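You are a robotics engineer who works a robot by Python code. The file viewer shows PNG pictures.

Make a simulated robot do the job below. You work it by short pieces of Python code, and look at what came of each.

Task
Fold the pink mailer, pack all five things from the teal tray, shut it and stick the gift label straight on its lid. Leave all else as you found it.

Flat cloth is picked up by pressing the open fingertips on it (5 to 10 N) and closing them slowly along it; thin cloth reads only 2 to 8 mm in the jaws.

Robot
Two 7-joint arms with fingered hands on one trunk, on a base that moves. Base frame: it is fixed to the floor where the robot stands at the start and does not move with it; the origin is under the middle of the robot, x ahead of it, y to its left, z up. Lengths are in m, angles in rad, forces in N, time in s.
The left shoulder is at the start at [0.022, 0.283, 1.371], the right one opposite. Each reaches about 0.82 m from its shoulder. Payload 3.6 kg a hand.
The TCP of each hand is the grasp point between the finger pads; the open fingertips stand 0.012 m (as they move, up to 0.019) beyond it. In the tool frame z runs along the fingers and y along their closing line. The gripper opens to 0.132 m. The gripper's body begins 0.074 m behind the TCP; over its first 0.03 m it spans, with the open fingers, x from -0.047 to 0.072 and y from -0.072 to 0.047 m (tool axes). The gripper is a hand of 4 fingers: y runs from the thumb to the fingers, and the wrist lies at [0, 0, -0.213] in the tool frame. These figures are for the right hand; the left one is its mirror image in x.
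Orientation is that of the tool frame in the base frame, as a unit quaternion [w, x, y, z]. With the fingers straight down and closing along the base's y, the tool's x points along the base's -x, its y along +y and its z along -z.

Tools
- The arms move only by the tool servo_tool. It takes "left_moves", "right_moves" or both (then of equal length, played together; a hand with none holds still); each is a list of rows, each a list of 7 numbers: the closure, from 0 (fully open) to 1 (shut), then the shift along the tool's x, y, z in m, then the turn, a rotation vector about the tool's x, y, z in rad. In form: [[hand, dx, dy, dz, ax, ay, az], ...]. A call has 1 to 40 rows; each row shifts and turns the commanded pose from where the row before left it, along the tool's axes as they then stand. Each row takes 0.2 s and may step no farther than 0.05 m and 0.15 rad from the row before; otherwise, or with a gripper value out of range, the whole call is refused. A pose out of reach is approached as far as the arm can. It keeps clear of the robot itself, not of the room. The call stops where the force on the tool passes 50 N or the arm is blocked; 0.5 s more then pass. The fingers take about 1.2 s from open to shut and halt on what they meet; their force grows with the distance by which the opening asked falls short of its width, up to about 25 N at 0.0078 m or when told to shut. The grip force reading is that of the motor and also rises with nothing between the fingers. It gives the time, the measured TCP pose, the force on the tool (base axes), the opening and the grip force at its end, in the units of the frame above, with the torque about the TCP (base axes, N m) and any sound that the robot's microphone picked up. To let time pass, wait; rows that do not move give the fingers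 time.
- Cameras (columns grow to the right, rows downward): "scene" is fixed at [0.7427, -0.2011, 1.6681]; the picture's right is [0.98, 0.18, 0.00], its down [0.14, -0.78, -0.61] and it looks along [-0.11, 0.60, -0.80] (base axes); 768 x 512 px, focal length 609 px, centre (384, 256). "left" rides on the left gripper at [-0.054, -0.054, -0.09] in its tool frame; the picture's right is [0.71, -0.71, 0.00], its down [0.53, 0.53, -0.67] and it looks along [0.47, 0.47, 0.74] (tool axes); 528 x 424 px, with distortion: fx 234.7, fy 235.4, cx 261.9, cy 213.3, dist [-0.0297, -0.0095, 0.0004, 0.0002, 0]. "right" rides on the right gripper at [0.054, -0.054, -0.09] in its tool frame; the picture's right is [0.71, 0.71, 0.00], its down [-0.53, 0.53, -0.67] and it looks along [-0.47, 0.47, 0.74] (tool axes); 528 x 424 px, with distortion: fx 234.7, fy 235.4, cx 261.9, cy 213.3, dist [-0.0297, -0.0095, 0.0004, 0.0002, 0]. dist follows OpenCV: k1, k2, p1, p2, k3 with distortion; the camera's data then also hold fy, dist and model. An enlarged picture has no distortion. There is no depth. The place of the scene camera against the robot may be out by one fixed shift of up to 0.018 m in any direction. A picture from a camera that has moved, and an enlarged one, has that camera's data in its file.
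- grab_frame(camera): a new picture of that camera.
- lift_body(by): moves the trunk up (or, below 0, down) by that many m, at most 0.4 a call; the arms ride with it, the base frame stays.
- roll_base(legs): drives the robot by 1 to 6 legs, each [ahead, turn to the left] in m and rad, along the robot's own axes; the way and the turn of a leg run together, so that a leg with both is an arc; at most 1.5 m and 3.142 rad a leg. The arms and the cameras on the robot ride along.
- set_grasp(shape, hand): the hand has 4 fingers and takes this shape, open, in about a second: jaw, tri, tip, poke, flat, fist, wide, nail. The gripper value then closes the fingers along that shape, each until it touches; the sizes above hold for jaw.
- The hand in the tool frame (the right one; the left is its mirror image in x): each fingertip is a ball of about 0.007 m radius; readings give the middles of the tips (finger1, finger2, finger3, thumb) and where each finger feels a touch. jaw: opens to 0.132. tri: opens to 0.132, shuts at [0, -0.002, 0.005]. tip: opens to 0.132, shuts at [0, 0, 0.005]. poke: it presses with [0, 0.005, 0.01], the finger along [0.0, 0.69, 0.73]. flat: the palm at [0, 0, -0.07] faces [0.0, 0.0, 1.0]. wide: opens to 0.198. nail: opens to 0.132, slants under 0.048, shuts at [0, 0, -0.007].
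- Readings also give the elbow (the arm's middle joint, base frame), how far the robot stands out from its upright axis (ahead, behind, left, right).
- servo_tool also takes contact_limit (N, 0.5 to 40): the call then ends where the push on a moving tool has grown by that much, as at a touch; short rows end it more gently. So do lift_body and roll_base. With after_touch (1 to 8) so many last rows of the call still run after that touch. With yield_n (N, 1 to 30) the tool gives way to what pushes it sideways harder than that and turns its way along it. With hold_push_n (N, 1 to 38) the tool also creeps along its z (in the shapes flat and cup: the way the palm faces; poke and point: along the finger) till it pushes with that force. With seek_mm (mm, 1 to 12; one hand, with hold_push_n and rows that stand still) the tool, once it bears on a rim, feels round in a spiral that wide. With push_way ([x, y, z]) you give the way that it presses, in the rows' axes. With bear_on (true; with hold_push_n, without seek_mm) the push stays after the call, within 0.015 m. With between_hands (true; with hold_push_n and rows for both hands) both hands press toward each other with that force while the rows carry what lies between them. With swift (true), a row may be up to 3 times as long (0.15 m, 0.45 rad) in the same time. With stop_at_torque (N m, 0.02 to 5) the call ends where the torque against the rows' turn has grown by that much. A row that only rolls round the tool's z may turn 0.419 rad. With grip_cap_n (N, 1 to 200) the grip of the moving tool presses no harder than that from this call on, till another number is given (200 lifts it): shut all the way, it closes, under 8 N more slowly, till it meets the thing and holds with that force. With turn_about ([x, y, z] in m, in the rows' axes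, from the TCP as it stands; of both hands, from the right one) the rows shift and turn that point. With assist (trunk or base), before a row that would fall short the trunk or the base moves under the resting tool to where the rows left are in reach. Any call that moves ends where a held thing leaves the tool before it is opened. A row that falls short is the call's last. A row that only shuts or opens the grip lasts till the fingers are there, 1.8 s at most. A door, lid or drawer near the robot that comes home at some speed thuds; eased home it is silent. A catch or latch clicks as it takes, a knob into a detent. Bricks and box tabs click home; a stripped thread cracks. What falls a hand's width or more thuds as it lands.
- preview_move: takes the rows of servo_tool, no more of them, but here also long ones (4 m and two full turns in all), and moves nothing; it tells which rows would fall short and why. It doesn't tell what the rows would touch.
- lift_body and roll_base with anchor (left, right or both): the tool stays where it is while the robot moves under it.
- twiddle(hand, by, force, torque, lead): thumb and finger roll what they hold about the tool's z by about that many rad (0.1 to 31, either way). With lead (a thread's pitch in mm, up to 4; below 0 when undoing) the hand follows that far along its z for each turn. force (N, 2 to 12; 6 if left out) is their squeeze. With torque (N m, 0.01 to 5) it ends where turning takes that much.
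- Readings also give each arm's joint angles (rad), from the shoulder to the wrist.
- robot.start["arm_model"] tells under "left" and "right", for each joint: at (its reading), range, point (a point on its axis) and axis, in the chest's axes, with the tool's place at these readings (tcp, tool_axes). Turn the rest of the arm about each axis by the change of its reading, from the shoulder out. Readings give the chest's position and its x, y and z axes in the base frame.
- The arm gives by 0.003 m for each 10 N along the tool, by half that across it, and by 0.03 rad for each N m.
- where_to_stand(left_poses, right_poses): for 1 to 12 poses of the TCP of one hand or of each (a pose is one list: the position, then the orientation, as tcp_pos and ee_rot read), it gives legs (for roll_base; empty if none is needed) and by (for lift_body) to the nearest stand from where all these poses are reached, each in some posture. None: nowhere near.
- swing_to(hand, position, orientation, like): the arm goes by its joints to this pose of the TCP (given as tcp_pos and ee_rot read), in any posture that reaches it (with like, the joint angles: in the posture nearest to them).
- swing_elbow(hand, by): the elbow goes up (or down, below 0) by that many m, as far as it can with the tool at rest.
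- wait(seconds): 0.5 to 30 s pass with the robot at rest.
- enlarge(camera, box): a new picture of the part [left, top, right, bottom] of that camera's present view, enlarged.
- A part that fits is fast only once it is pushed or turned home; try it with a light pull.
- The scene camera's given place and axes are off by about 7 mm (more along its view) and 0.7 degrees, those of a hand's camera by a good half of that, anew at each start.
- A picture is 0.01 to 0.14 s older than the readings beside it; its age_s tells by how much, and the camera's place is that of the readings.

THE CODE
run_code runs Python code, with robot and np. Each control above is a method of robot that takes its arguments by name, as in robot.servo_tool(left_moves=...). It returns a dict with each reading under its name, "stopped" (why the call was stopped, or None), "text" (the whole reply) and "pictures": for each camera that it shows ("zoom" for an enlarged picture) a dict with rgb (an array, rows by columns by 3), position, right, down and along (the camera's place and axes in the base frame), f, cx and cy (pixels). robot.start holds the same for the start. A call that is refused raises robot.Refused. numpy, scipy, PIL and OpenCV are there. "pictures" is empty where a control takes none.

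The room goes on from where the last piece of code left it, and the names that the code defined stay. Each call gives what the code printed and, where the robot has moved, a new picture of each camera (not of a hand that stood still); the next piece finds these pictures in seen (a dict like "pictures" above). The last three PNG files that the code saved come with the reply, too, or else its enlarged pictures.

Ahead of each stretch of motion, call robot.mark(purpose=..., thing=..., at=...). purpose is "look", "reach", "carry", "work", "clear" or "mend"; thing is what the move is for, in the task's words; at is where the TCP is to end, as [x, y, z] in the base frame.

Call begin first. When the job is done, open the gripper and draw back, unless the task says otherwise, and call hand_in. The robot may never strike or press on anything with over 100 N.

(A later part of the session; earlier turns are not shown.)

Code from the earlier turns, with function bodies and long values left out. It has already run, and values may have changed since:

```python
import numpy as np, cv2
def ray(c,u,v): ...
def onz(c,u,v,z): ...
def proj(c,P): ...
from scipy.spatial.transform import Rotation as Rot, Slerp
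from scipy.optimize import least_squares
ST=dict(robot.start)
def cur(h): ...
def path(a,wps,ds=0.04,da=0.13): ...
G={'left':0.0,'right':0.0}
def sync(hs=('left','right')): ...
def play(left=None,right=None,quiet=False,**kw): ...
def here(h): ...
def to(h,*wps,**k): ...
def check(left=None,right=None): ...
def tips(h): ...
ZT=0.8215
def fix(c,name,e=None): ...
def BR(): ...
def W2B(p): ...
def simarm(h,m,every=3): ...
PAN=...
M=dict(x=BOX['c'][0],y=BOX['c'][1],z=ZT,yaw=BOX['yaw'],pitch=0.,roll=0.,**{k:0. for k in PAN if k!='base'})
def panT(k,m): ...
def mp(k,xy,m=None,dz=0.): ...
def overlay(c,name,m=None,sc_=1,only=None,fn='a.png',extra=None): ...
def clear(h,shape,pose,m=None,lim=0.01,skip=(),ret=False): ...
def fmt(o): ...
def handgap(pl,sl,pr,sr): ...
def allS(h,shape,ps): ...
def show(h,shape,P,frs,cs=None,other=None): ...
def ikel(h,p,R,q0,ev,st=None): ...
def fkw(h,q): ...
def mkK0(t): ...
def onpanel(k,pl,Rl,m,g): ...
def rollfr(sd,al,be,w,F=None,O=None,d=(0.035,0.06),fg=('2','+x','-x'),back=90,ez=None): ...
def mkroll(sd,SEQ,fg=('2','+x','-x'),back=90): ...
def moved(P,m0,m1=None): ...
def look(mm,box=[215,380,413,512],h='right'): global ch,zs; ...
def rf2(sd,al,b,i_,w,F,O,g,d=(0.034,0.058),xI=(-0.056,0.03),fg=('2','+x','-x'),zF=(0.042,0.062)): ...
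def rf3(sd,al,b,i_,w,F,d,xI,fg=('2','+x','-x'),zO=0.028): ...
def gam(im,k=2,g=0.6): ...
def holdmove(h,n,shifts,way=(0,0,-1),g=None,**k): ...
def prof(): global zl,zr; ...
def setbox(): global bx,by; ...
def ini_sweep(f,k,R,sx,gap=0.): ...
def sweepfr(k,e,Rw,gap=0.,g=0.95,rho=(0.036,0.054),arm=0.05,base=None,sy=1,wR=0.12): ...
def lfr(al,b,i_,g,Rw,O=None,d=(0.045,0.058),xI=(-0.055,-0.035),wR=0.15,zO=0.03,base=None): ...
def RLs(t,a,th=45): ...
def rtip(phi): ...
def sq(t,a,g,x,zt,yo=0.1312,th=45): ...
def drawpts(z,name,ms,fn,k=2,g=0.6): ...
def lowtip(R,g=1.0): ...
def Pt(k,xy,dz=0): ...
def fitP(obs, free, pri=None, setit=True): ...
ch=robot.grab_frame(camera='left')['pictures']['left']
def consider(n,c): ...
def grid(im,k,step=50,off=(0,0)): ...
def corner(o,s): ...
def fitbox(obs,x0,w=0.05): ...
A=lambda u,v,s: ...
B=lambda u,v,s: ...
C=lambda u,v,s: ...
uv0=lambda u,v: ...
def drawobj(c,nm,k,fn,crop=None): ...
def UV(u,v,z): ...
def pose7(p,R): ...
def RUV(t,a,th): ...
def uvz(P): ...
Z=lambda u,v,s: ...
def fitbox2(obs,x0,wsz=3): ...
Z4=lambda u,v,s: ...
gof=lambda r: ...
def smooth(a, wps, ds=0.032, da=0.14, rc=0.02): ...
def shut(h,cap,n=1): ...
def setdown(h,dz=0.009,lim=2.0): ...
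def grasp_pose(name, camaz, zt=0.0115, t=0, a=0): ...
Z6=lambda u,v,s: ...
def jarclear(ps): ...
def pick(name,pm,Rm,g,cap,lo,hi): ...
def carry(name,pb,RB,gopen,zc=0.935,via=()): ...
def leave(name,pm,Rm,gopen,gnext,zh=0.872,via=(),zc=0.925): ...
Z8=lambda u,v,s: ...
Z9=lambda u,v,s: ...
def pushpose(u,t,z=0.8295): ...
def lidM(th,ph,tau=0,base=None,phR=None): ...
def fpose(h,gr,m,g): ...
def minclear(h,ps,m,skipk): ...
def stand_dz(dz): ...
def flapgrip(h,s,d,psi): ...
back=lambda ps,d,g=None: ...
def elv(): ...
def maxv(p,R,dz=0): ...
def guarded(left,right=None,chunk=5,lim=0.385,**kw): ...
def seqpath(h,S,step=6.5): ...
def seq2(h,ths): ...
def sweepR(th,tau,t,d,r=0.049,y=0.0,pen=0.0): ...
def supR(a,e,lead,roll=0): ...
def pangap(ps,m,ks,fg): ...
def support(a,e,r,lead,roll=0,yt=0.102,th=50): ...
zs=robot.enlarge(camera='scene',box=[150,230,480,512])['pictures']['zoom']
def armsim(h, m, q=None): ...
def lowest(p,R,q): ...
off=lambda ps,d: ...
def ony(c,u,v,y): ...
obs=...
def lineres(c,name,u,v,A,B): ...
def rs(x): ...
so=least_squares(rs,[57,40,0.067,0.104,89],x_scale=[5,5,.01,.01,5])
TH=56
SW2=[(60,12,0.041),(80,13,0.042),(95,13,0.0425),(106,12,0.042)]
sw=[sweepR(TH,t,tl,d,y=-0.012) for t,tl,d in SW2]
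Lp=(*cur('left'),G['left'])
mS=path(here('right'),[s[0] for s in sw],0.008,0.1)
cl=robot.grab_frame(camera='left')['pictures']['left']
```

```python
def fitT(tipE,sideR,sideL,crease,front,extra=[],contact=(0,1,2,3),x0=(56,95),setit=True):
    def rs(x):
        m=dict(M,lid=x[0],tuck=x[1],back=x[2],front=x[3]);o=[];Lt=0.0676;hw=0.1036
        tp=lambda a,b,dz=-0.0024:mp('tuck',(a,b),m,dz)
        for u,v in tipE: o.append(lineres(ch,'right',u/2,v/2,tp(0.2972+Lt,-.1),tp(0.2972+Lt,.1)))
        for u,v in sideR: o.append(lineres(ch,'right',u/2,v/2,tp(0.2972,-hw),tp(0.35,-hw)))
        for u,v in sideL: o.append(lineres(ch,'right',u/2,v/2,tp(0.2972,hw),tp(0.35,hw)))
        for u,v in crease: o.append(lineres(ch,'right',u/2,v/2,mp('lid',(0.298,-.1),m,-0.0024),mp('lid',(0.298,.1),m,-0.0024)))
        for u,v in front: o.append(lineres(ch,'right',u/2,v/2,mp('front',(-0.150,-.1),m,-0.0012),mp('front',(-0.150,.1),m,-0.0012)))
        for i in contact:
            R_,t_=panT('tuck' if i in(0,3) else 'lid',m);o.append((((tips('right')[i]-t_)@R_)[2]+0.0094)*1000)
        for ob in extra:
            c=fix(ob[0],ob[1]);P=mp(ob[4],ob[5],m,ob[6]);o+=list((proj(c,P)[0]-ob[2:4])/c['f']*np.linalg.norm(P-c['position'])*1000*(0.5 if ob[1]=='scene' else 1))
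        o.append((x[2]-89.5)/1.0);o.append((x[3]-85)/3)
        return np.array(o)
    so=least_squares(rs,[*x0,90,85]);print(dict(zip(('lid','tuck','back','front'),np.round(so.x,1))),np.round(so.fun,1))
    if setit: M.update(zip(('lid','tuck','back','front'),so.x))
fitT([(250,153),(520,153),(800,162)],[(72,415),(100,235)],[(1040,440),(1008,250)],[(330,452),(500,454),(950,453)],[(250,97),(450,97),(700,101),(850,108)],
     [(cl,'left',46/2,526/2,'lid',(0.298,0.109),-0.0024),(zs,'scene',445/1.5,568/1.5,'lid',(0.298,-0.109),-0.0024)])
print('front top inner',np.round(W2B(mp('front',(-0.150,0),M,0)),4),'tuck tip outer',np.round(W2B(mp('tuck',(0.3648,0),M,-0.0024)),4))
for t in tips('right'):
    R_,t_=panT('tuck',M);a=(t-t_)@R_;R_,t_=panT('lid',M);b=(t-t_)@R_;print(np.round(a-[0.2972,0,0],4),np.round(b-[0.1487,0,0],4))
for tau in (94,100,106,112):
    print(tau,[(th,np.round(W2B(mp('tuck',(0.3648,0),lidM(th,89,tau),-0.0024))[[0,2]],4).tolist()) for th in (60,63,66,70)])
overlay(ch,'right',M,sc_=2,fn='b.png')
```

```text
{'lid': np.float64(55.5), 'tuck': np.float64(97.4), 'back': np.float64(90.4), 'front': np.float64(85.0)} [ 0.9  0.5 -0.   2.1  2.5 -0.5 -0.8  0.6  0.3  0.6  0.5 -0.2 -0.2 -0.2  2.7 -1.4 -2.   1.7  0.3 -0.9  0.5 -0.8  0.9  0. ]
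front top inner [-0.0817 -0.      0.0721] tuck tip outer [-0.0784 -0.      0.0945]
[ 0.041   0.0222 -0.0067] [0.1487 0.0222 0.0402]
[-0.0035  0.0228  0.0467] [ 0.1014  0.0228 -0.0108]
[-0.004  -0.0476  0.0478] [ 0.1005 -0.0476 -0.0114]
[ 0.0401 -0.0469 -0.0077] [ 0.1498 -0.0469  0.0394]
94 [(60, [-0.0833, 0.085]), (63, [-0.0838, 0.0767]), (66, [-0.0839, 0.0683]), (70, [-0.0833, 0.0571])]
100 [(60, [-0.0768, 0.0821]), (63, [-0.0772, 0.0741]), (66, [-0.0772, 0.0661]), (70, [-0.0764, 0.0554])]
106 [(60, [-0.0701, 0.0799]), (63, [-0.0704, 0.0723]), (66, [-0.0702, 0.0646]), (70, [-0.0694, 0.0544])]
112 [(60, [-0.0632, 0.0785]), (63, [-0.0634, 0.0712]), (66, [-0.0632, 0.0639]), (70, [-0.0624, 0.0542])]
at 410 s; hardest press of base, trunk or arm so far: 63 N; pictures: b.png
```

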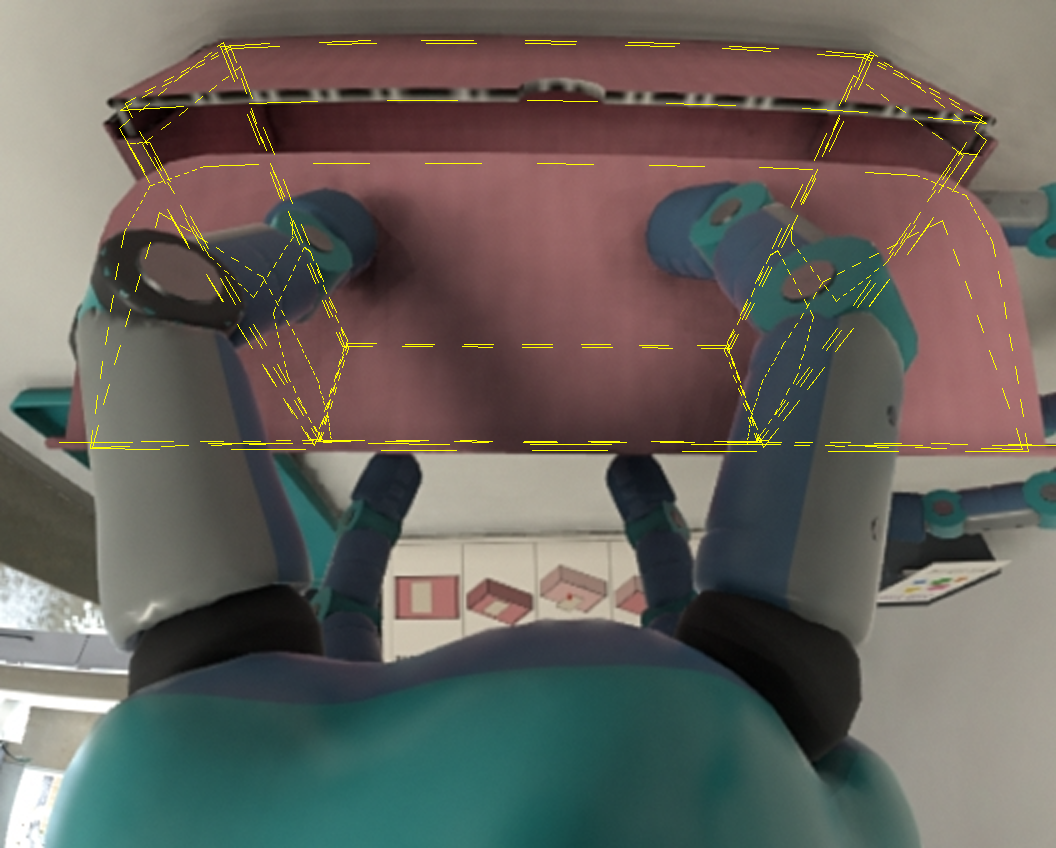

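```python
Lp=(*cur('left'),G['left'])
W,Rr,N=allS('left','jaw',Lp)
for w,rr,n in zip(W,Rr,N):
    if n in('-x_d','-x_m'): print(n,np.round(W2B(w),4),rr)
g0=pangap(Lp,M,('bL','iL','oL'),'-x');print('gap now',g0)
for dy in (0,0.004,0.008,0.012,0.016,0.019):
    d=np.array([-0.4*dy,dy,0.])
    for i in range(20): d[2]-=0.8*(pangap(off(Lp,d),M,('bL','iL','oL'),'-x')-g0)
    print(np.round(d,4),np.round(W2B(tips('left')[0])+d,4),fmt(clear('left','jaw',off(Lp,d),lidM(66,88,104),0.006)))
th=np.radians(56);aL=np.array([np.sin(th),0,-np.cos(th)]);nL=np.array([np.cos(th),0,np.sin(th)])
R1=off(here('right'),aL*0.007+nL*0.0035)
print(np.round(W2B(R1[0]),4))
```

```text
-x_m [-0.0616  0.1386  0.0916] 0.0085
-x_m [-0.0592  0.1325  0.0887] 0.0085
-x_m [-0.0569  0.1264  0.0857] 0.0085
-x_m [-0.0546  0.1203  0.0828] 0.0085
-x_d [-0.0522  0.1142  0.0798] 0.0082
-x_d [-0.0498  0.1095  0.0773] 0.0082
-x_d [-0.0473  0.1048  0.0749] 0.0082
-x_d [-0.0448  0.1001  0.0724] 0.0082
gap now -0.002674813295720545
[-0.  0.  0.] [-0.0422  0.1007  0.0725] -x_d/flL:-8 -x_d/bL:-3 -x_d/iL:-3 -x_m/flL:0 -x_d/oL:0 -x_m/oL:1 -x_m/bL:1 -x_d/feL:1 t_d/table:2 -x_m/iL:3 -x_m/feL:4
[-0.0016  0.004   0.0019] [-0.0438  0.1047  0.0744] -x_d/flL:-8 -x_d/bL:-3 -x_d/iL:-3 -x_d/oL:0 -x_d/feL:1 t_d/table:3 -x_m/oL:4 -x_m/bL:4 -x_m/flL:4
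[-0.0032  0.008   0.0038] [-0.0454  0.1087  0.0763] -x_d/flL:-7 -x_d/bL:-3 -x_d/iL:-3 -x_d/oL:0 -x_d/feL:1 t_d/table:5
[-0.0048  0.012   0.0062] [-0.047   0.1127  0.0787] -x_d/flL:-8 -x_d/bL:-3 -x_d/iL:-3 -x_d/oL:0 -x_d/feL:1
[-0.0064  0.016   0.0063] [-0.0486  0.1167  0.0788] -x_d/flL:-4 -x_d/bL:-3 -x_d/iL:-2 -x_d/oL:-2 -x_d/feL:-0
[-0.0076  0.019   0.0063] [-0.0498  0.1197  0.0788] -x_d/bL:-3 -x_d/oL:-3 -x_d/flL:-1 -x_d/iL:-1 -x_d/feL:-0
[-0.0276 -0.012   0.1282]
at 410 s; hardest press of base, trunk or arm so far: 63 N; pictures: none, as the robot has not moved
```

```python
robot.mark(purpose='work',thing='tuck flap of the pink mailer',at=[float(x) for x in R1[0]])
r=play(right=to('right',R1,ds=0.003),contact_limit=8)
print(np.round(W2B(cur('right')[0]),4))
if not r['stopped']:
    sh=[BR()@np.array(d) for d in [(-0.0016,0.004,0.002)]*3+[(-0.0016,0.0035,0),(-0.001,0.003,0),(0,0,0)]]
    robot.mark(purpose='work',thing='pink mailer: pin its left wall clear of the flap',at=[float(x) for x in cur('left')[0]+sum(sh)])
    r=holdmove('left',7,sh)
    print(np.round([W2B(t) for t in tips('left')],4),np.round(W2B(cur('right')[0]),4))
look(lidM(56,89,104),box=[215,270,455,512])
cl=robot.grab_frame(camera='left')['pictures']['left'];overlay(cl,'left',lidM(56,89,104),sc_=2,fn='c.png')
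```

```text
t 411.5 stopped: None
left p [0.5844, 0.2885, 0.895] F [0.8, -0.2, 7.5] T [-0.39, 0.35, 0.03] gap 0.126 ff 0.0 q [0.007, 0.15, -0.094, 1.56, 1.129, -0.864, -1.157] elbow [0.1396 0.3365 1.0246] v=0.282
right p [0.5958, 0.1225, 0.9536] F [-4.7, 0.0, 4.0] T [-0.01, 0.03, -0.04] gap 0.0845 ff 0.0 q [0.962, 0.23, -1.162, 1.525, 0.763, -1.571, 0.557] elbow [ 0.5535 -0.1807  1.166 ] v=-0.332
  > left_touch: [[-0.067, -0.0032, -0.0091], -, -, -]
  > right_touch: [[0.0454, 0.0032, 0.0078], [0.0039, 0.0507, 0.0126], [-0.0491, -0.0036, 0.0128], [-0.0026, -0.046, 0.0066]]
  > right joints allow a turn about the tool's z of: [2.618, -3.84]
  > hardest press of base, trunk or arm so far: 63 N
  > stops so far: 1
[-0.0306 -0.0132  0.1321]
t 413.2 stopped: None
left p [0.5735, 0.3008, 0.8961] F [5.9, -6.7, 7.7] T [-0.4, 0.35, 0.54] gap 0.1261 ff 0.1 q [-0.021, 0.173, -0.079, 1.588, 1.157, -0.866, -1.164] elbow [0.1328 0.3385 1.0237] v=0.286
right p [0.5964, 0.1238, 0.9526] F [-3.0, 0.2, 3.1] T [0.0, -0.02, 0.05] gap 0.0831 ff 0.1 q [0.963, 0.227, -1.164, 1.522, 0.759, -1.569, 0.553] elbow [ 0.5517 -0.1814  1.1634] v=-0.332
  > left_touch: [[-0.0675, -0.0032, -0.0051], -, -, -]
  > right_touch: [[0.0469, 0.003, 0.0078], [0.0046, 0.0483, 0.0122], [-0.0504, -0.0041, 0.0127], [-0.0031, -0.045, 0.0076]]
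  > left joints allow a turn about the tool's z of: [1.92, -2.618]
  > hardest press of base, trunk or arm so far: 63 N
  > stops so far: 1
[[-0.0493  0.1149  0.0734]
 [ 0.024   0.138   0.136 ]
 [ 0.0552  0.2047  0.0709]
 [-0.0163  0.1822  0.0087]] [-0.0297 -0.0121  0.1311]
at 413 s; hardest press of base, trunk or arm so far: 63 N; pictures: scene, right, left, a.png, b.png, c.png
```

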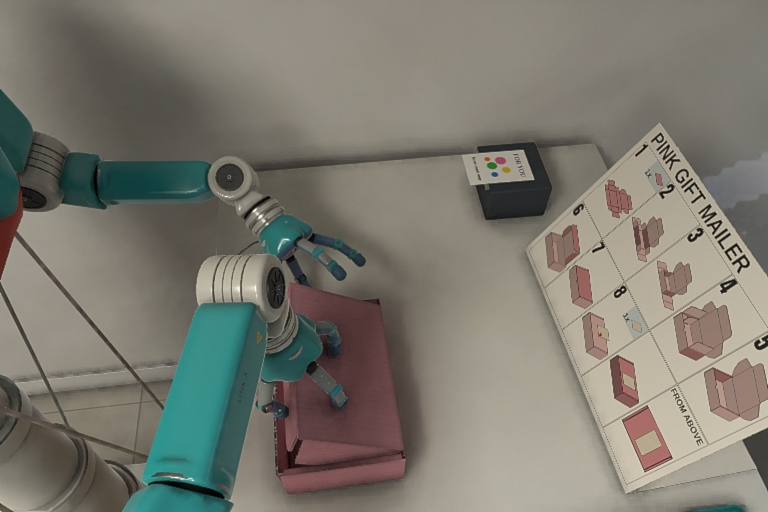

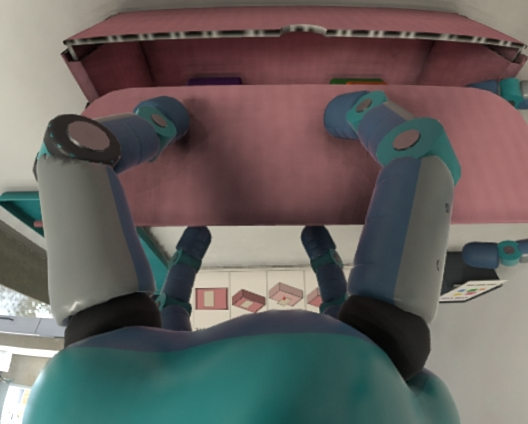

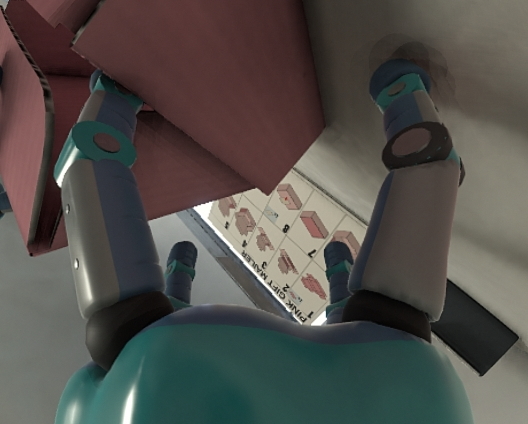

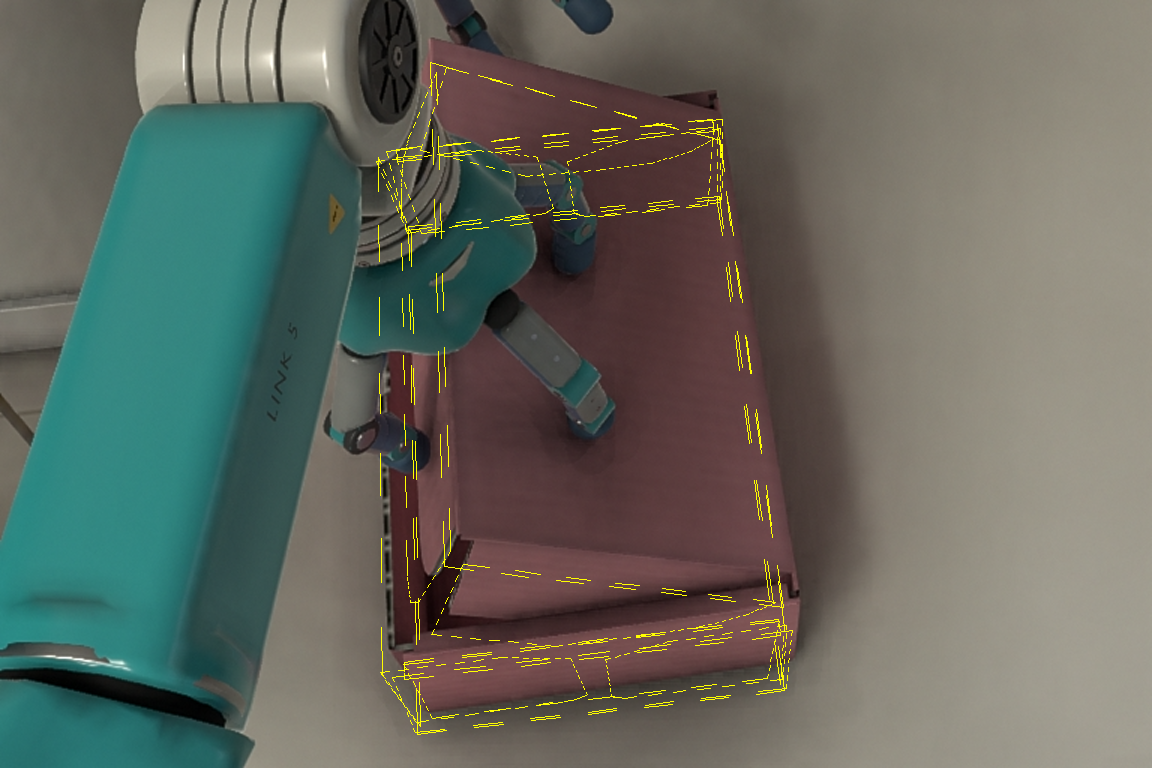

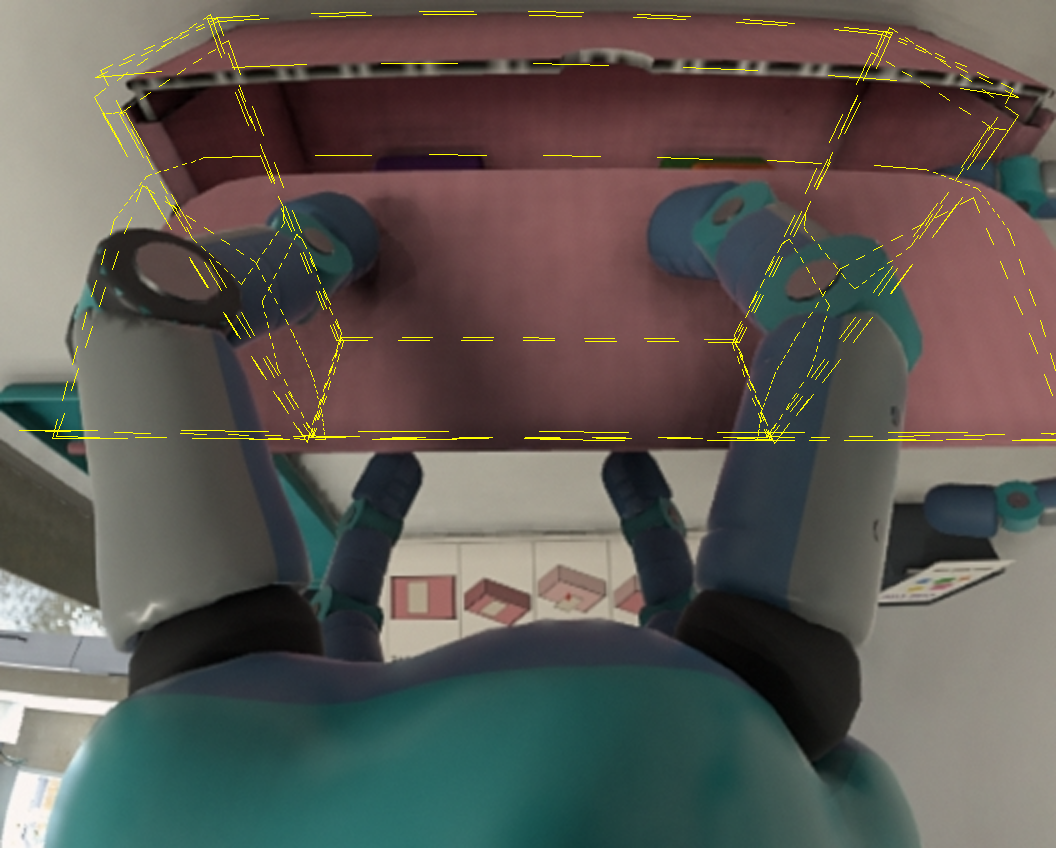

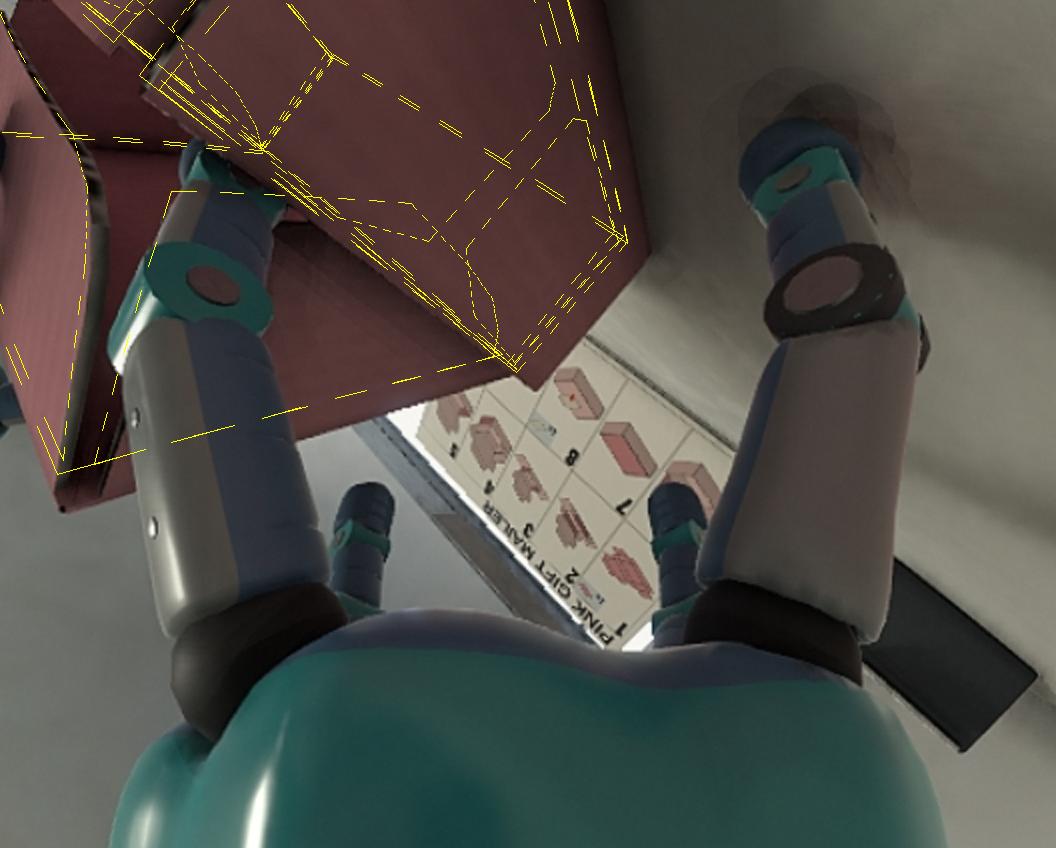

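```python
obs=[(zs,'scene',388/1.5,650/1.5,'front',(-0.150,-0.117),-0.0024),(zs,'scene',718/1.5,92/1.5,'bL',(0.0765,0.1934),-0.0024),(zs,'scene',800/1.5,597/1.5,'bR',(0.0765,-0.1934),-0.0024),
     (zs,'scene',458/1.5,539/1.5,'lid',(0.298,-0.109),-0.0024),(zs,'scene',431/1.5,39/1.5,'lid',(0.298,0.109),-0.0024),
     (ch,'right',127/2,84/2,'front',(-0.150,-0.118),-0.0012),(ch,'right',1052/2,92/2,'front',(-0.150,0.118),-0.0012),
     (cl,'left',540/2,392/2,'oL',(0.0775,0.1946),-0.0024),(cl,'left',652/2,254/2,'oL',(0.0775,0.119),-0.0024),(cl,'left',140/2,98/2,'oL',(-0.0775,0.1946),-0.0024),
     (cl,'left',62/2,514/2,'lid',(0.298,0.109),-0.0024)]
fitP(obs,['x','y','yaw','lid','front'])
fitT([(300,173),(560,169),(900,172)],[(100,330)],[(1050,232)],[(330,451),(500,450),(950,447)],[(250,72),(450,68),(750,70),(900,76)],
     [(cl,'left',62/2,514/2,'lid',(0.298,0.109),-0.0024),(zs,'scene',458/1.5,539/1.5,'lid',(0.298,-0.109),-0.0024)],x0=(56,105))
overlay(zs,'scene',M,sc_=1.5,fn='a.png');overlay(ch,'right',M,sc_=2,fn='b.png');overlay(cl,'left',M,sc_=2,fn='c.png')
print(np.round([W2B(t) for t in tips('left')],4));print(np.round([W2B(t) for t in tips('right')],4))
p,R=cur('left');print('touch',np.round(W2B(p+R@np.array(ST['left_touch'][0],float)),4) if 'left_touch' in ST and not isinstance(ST['left_touch'],str) else ST.get('left_touch'))
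```

```text
{'x': 0.6195, 'y': 0.1544, 'yaw': 18.6, 'lid': 55.2, 'front': 84.9} res mm [-0.8  0.3 -2.5  0.7 -1.3  1.   0.8 -1.  -0.6  0.7 -0.8  2.1  1.4  0.2 -1.4  0.8  2.   0.1  1.1 -0.2  1.1 -0.5]
{'lid': np.float64(55.0), 'tuck': np.float64(107.4), 'back': np.float64(90.7), 'front': np.float64(84.8)} [ 0.6 -0.  -0.3  5.2 -1.   1.   0.8  0.1  1.2  0.1 -0.7 -0.7  2.4 -1.9 -1.3  1.5  0.4 -0.7  0.1 -0.4  1.2 -0.1]
[[-0.0479  0.1058  0.0734]
 [ 0.026   0.1269  0.136 ]
 [ 0.059   0.1928  0.0709]
 [-0.0131  0.1722  0.0087]]
[[-0.0639  0.0137  0.119 ]
 [ 0.0032  0.0114  0.1327]
 [ 0.0015 -0.057   0.1332]
 [-0.0647 -0.0548  0.1195]]
touch [-0.0529  0.1154  0.0748]
at 413 s; hardest press of base, trunk or arm so far: 63 N; pictures: a.png, b.png, c.png
```

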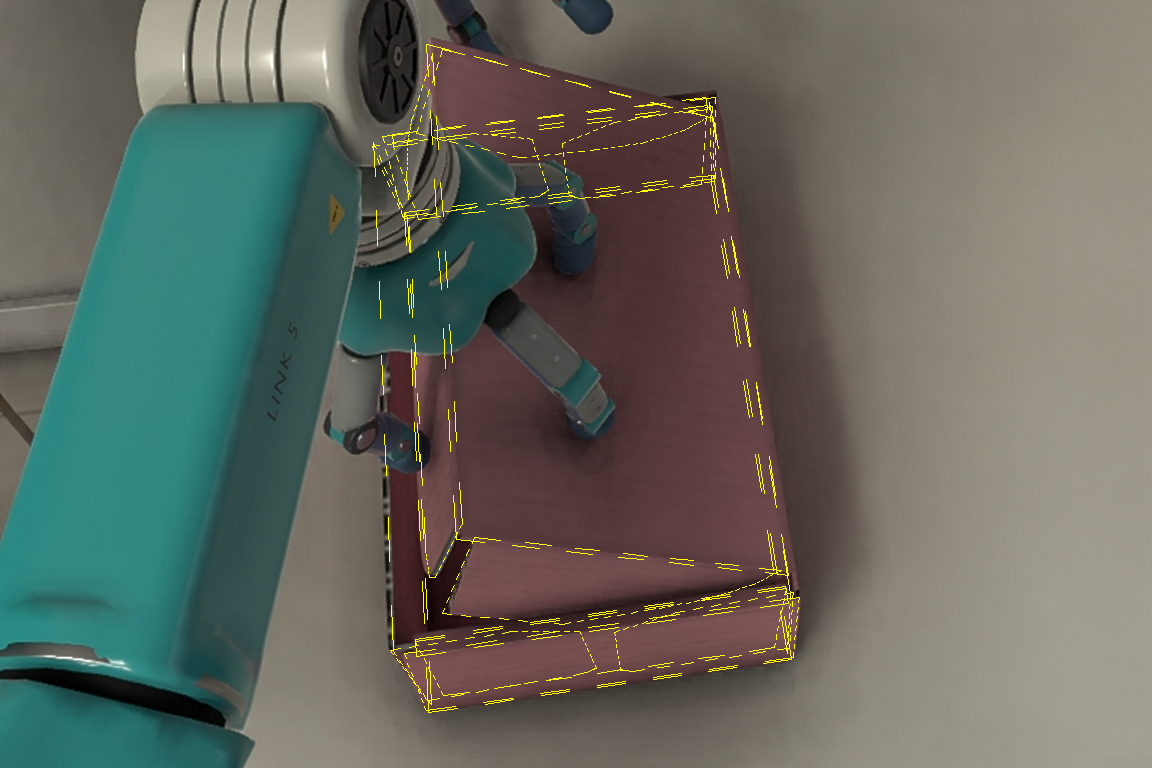

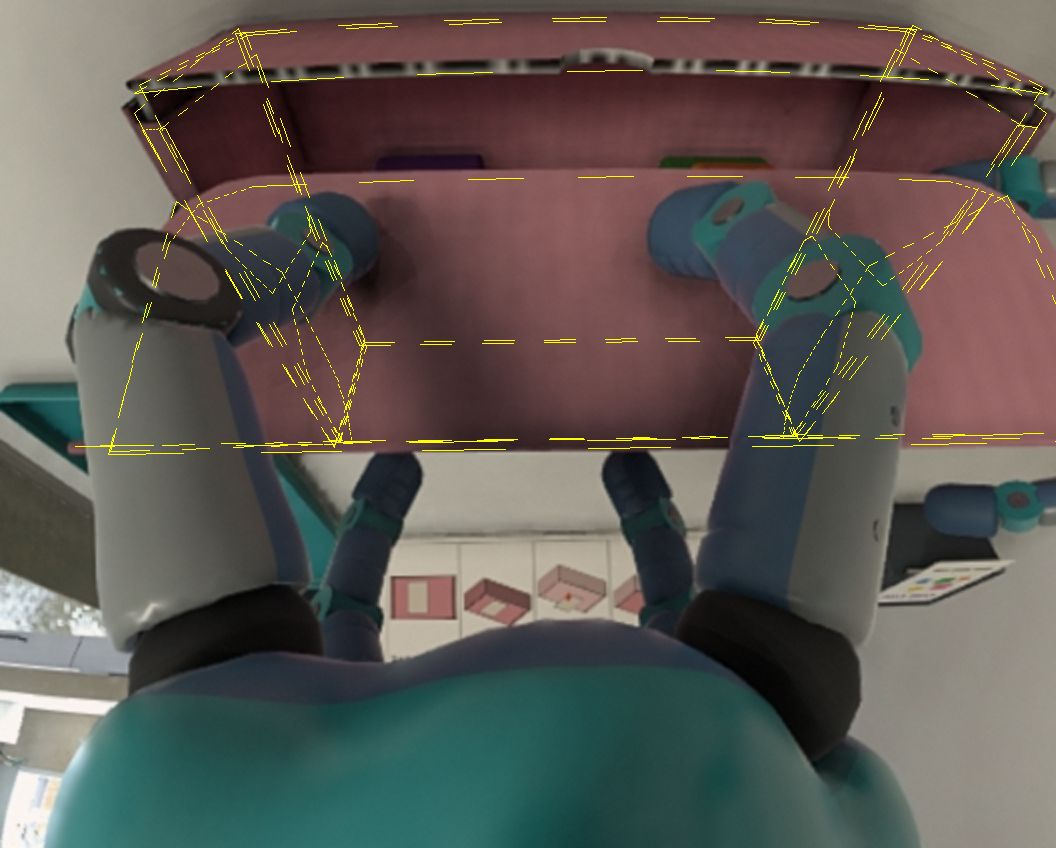

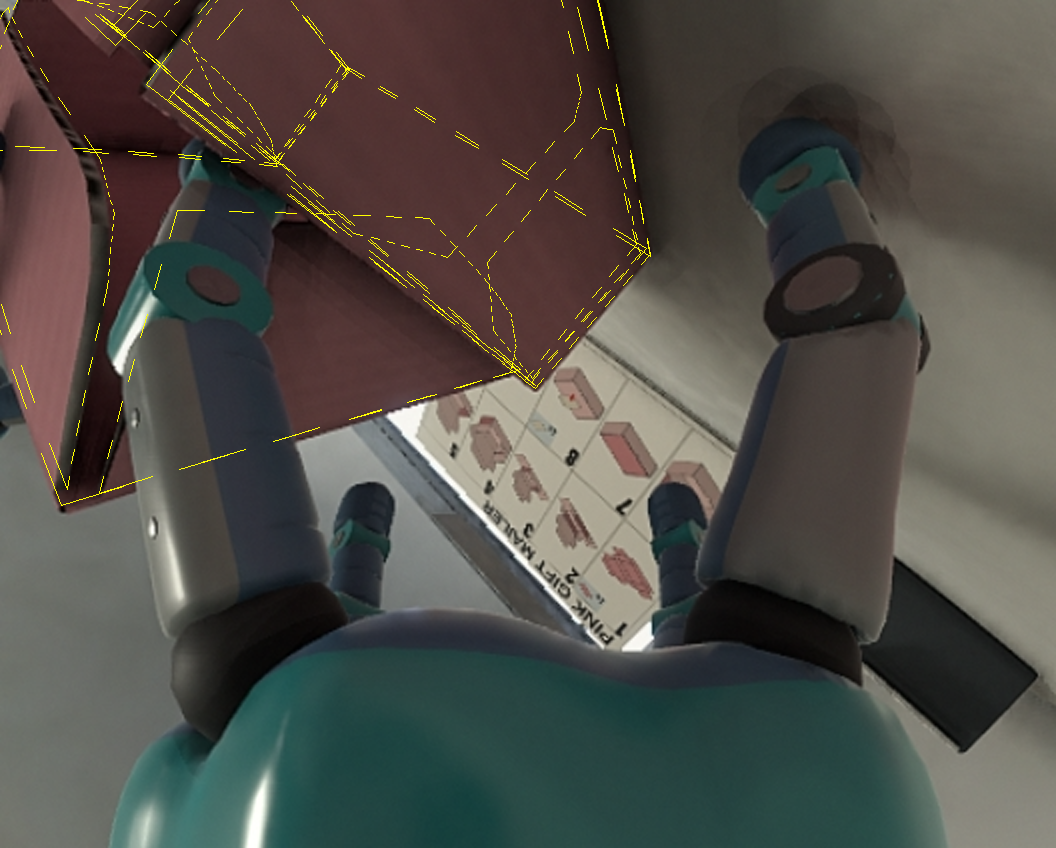

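```python
Lp=here('left');io=np.array([0.002,-0.003,0.0035])
t0=W2B(tips('left')[0])
robot.mark(purpose='mend',thing='pink mailer: free the finger and pin the left wall clear of the flap',at=[float(x) for x in off(Lp,(-0.009,0.0135,0.006))[0]])
mv=[off(Lp,io+d) for d in (np.array([-0.003,0.001,0.003]),np.array([-0.006,0.005,0.007]),np.array([-0.008,0.011,0.0095]))]
r=play(left=mv,quiet=True);sync(('left',))
t1=W2B(tips('left')[0]);print(r['stopped'],np.round(t1,4),ST['left_ft_force'],ST['right_ft_force'],r.get('left_touch'))
look(M,box=[215,270,455,512])
cl=robot.grab_frame(camera='left')['pictures']['left'];overlay(cl,'left',M,sc_=2,fn='c.png')
```

```text
None [-0.0548  0.1225  0.0807] [0.1, 0.3, 0.7] [-2.4, -0.1, 3.1] [[-0.0699, -0.0059, 0.008], None, None, None]
at 415 s; hardest press of base, trunk or arm so far: 63 N; pictures: scene, left, a.png, b.png, c.png
```

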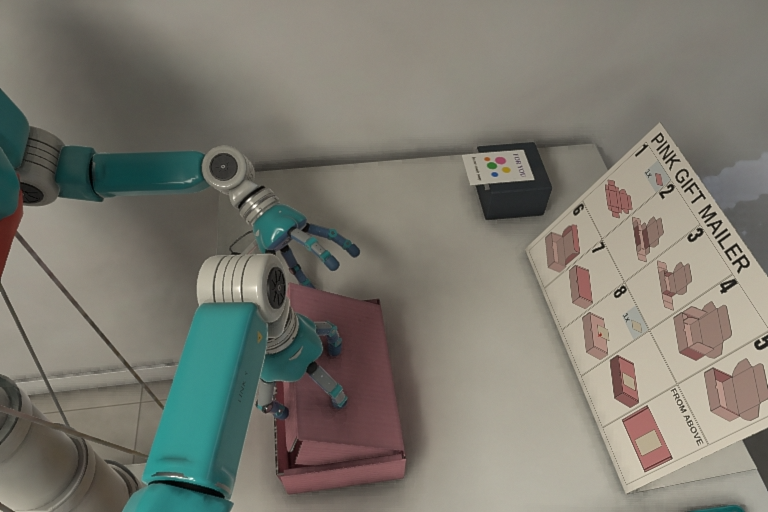

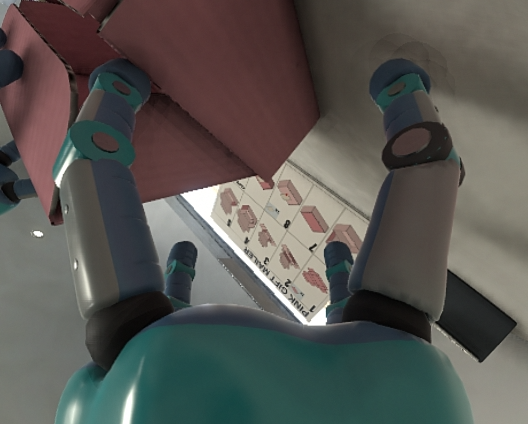

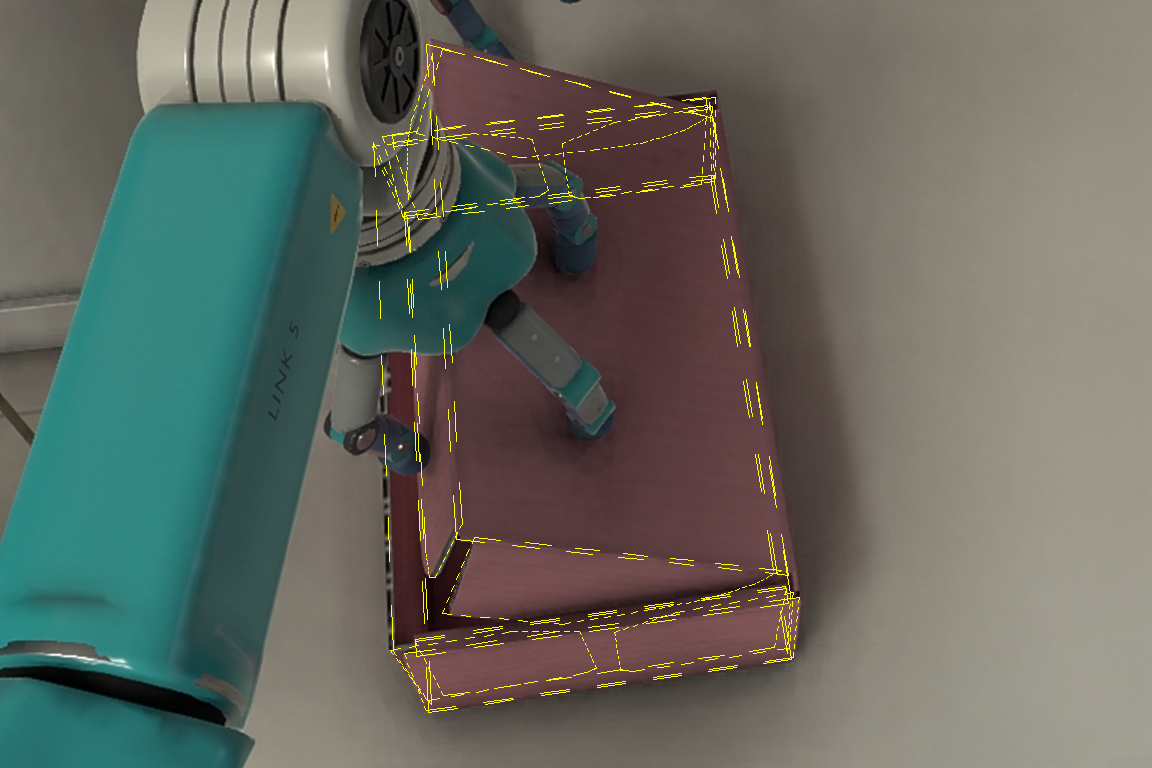

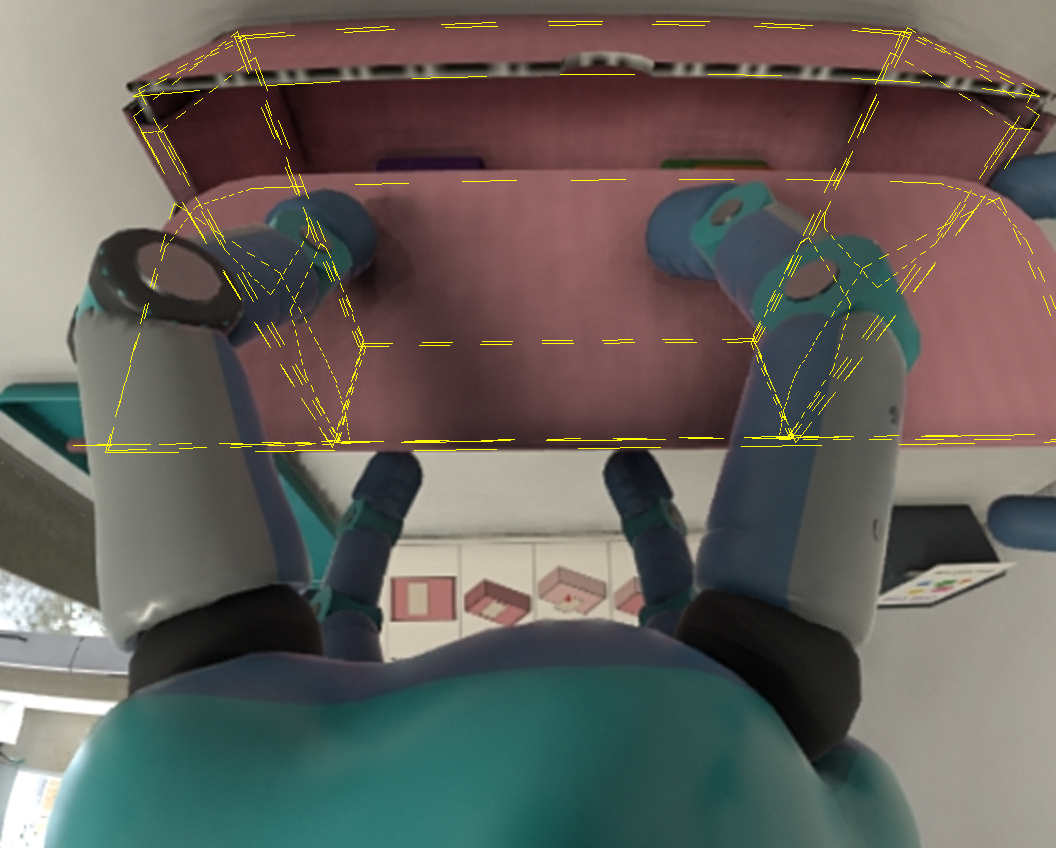

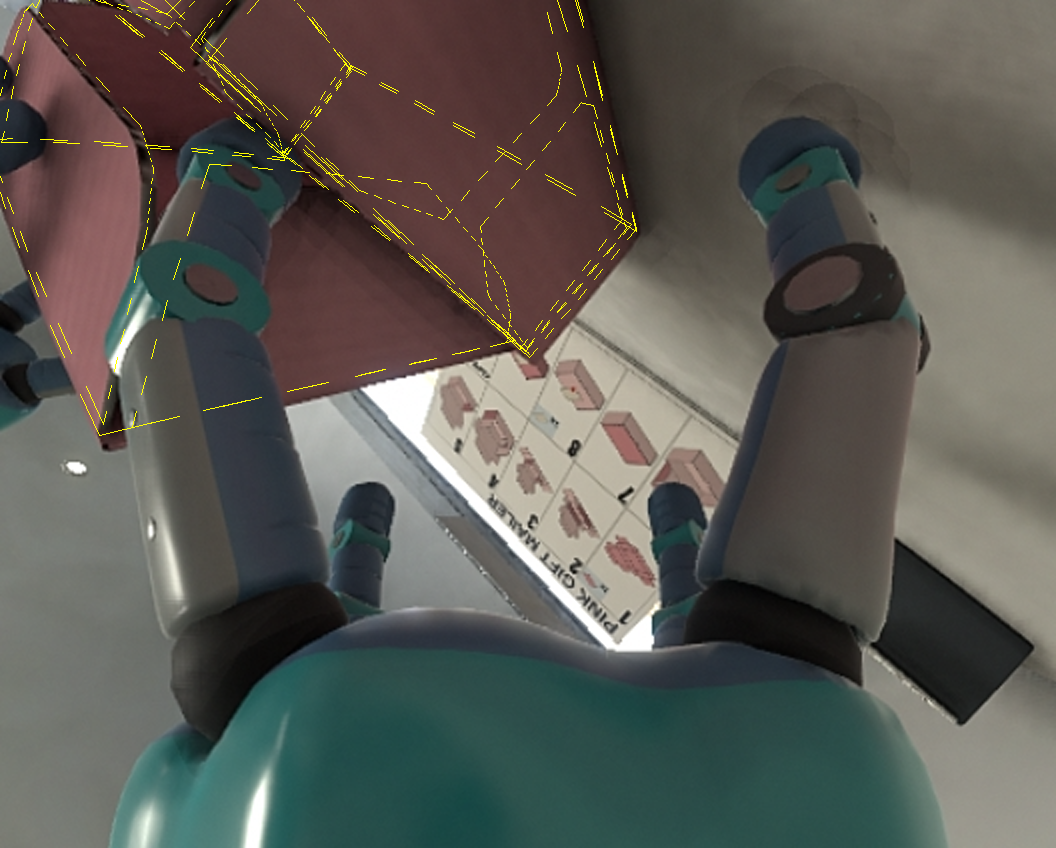

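```python
c=fix(ch,'right')
for nm,u,v in(('purple',430,158),('green',690,160),('orange',735,166)):
    print(nm,[np.round(W2B(onz(c,u/2,v/2,ZT+z)),4).tolist() for z in (0.0,0.025,0.05)])
H=mp('lid',(0.1487,0),M,-0.0012);ax=BR()@np.array([0,-1.,0]);print('hinge',np.round(W2B(H),4))
def rotH(ps,deg,H=H):
    Q=Rot.from_rotvec(ax*np.radians(deg)).as_matrix();return (H+Q@(ps[0]-H),Q@ps[1],ps[2])
Rc_=(*cur('right'),G['right']);th0=M['lid']+M['back']-90;print(th0,np.round(W2B(Rc_[0]),4),np.round(W2B(here('right')[0]),4))
Lp=(*cur('left'),G['left'])
for d in (0,5,10,12,14,16):
    ps=rotH(Rc_,d);m=lidM(th0+d,88,106)
    print(d,np.round(W2B(ps[0]),4),fmt(clear('right','jaw',ps,m,0.012)),np.round(W2B(mp('tuck',(0.3648,0),m,-0.0024)),4),handgap(Lp,'jaw',ps,'jaw')[0])
mR=[rotH(here('right'),d) for d in np.linspace(0,14,7)[1:]];check(right=mR);simarm('right',mR)
```

```text
purple [[-0.0312, -0.0576, 0.0], [-0.0424, -0.0527, 0.025], [-0.0535, -0.0478, 0.05]]
green [[-0.029, 0.0516, 0.0], [-0.0404, 0.0432, 0.025], [-0.0518, 0.0347, 0.05]]
orange [[-0.0265, 0.0716, 0.0], [-0.0382, 0.0607, 0.025], [-0.05, 0.0498, 0.05]]
hinge [0.0757 0.     0.071 ]
55.65027011549776 [-0.0317 -0.0217  0.1306] [-0.0296 -0.0216  0.1282]
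0 [-0.0317 -0.0217  0.1306] +x_d/tuck:-4 t_d/tuck:-2 -x_d/lid:1 2_d/lid:2 +x_m/tuck:12 [-0.0694 -0.      0.091 ] 0.098
5 [-0.0365 -0.0217  0.121 ] +x_d/tuck:-4 t_d/tuck:-2 -x_d/lid:1 2_d/lid:2 +x_m/tuck:12 [-0.0706  0.      0.0783] 0.095
10 [-0.0404 -0.0217  0.1111] +x_d/tuck:-4 t_d/tuck:-2 -x_d/lid:1 2_d/lid:2 +x_m/tuck:12 [-0.0706 -0.      0.0655] 0.092
12 [-0.0418 -0.0217  0.107 ] +x_d/tuck:-4 t_d/tuck:-2 -x_d/lid:1 2_d/lid:2 t_d/front:11 +x_m/tuck:12 +x_d/front:12 [-0.0704  0.      0.0604] 0.091
14 [-0.0429 -0.0217  0.1029] +x_d/tuck:-4 t_d/tuck:-2 -x_d/lid:1 2_d/lid:2 t_d/front:6 +x_d/front:7 +x_m/tuck:12 [-0.0699  0.      0.0553] 0.09
16 [-0.044  -0.0217  0.0987] +x_d/tuck:-4 t_d/tuck:-2 -x_d/lid:1 2_d/lid:2 t_d/front:2 +x_d/front:4 +x_m/tuck:12 [-0.0693  0.      0.0503] 0.09
PREVIEW: every row is in reach
0 [ 0.95  0.23 -1.19  1.53  0.71 -1.55  0.58] e0.0000 elbow u0.474 v-0.331 z1.161
3 [ 0.91  0.24 -1.27  1.59  0.55 -1.51  0.67] e0.0000 elbow u0.465 v-0.337 z1.150
5 [ 0.88  0.24 -1.32  1.62  0.44 -1.5   0.73] e0.0000 elbow u0.460 v-0.339 z1.142
at 415 s; hardest press of base, trunk or arm so far: 63 N; pictures: scene
```

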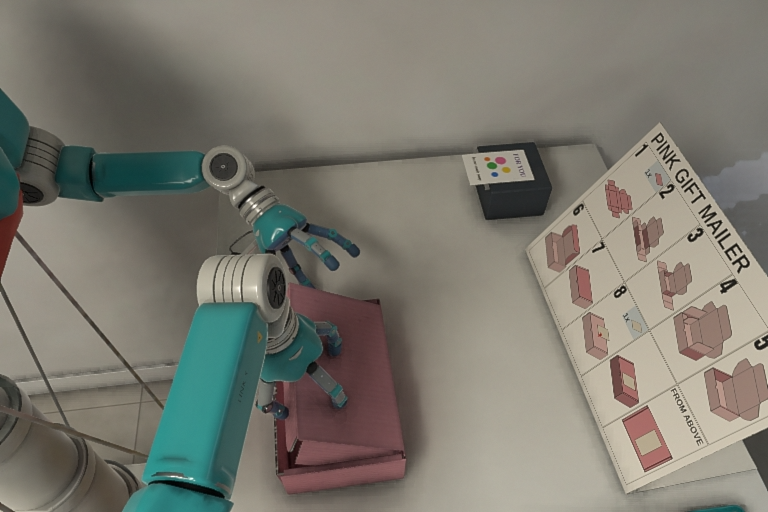

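```python
robot.mark(purpose='work',thing='lid of the pink mailer: tuck it in',at=[float(x) for x in rotH(here('right'),13)[0]])
r=holdmove('left',5,[BR()@np.array([0,-0.001,0.]),np.zeros(3),np.zeros(3)])
print(np.round(W2B(tips('left')[0]),4))
mR=[rotH(here('right'),d) for d in np.linspace(0,13,7)[1:]]
if not r['stopped']:
    r=play(right=mR,contact_limit=6)
    print(np.round(W2B(cur('right')[0]),4),np.round(W2B(tips('left')[0]),4))
look(lidM(68.6,88,106),box=[215,270,455,512])
cl=robot.grab_frame(camera='left')['pictures']['left'];overlay(cl,'left',lidM(68.6,88,106),sc_=2,fn='c.png')
```

```text
t 415.8 stopped: None
left p [0.5626, 0.3103, 0.9017] F [0.4, -0.1, 3.7] T [-0.3, 0.15, -0.06] gap 0.1259 ff 0.1 q [-0.04, 0.202, -0.07, 1.628, 1.175, -0.894, -1.159] elbow [0.1231 0.3498 1.0254] v=0.300
right p [0.5976, 0.1235, 0.9504] F [-2.1, 0.1, 3.2] T [-0.06, -0.06, 0.12] gap 0.0851 ff 0.0 q [0.963, 0.229, -1.166, 1.52, 0.759, -1.569, 0.552] elbow [ 0.5517 -0.1814  1.1634] v=-0.332
  > left_touch: [[-0.0696, -0.0036, 0.0065], -, -, -]
  > right_touch: [[0.0468, 0.0038, 0.0088], -, [-0.0496, -0.0038, 0.0123], [-0.0029, -0.0452, 0.0075]]
  > left joints allow a turn about the tool's z of: [2.094, -2.618]
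  > hardest press of base, trunk or arm so far: 63 N
  > stops so far: 1
[-0.0559  0.1191  0.0786]
t 417.1 stopped: stopped in row 4 (right hand): the force on the tool changed by as much as was asked; the commanded pose now lies on the row's line, as far along as the tool got
left p [0.5628, 0.3107, 0.9014] F [0.2, 1.1, 4.8] T [-0.32, 0.18, -0.06] gap 0.1265 ff 0.2 q [-0.038, 0.202, -0.07, 1.625, 1.178, -0.895, -1.159] elbow [0.1209 0.3471 1.0229] v=0.298
right p [0.5944, 0.1209, 0.9456] F [-0.3, -0.4, 3.8] T [-0.1, -0.04, 0.22] gap 0.0835 ff 0.0 q [0.935, 0.246, -1.216, 1.595, 0.639, -1.548, 0.62] elbow [ 0.5479 -0.1853  1.1535] v=-0.335
  > left_touch: [[-0.0717, -0.0014, 0.0079], -, -, -]
  > right_touch: [[0.0461, 0.0047, 0.0101], -, [-0.051, -0.0038, 0.0119], -]
  > right joints allow a turn about the tool's z of: [2.269, -4.189]
  > hardest press of base, trunk or arm so far: 63 N
  > stops so far: 1
  > stopped in row 4 (right hand): the force on the tool changed by as much as was asked; the commanded pose now lies on the row's line, as far along as the tool got
[-0.0345 -0.0237  0.1241] [-0.0555  0.1193  0.0786]
at 417 s; hardest press of base, trunk or arm so far: 63 N; pictures: scene, right, a.png, b.png, c.png
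```

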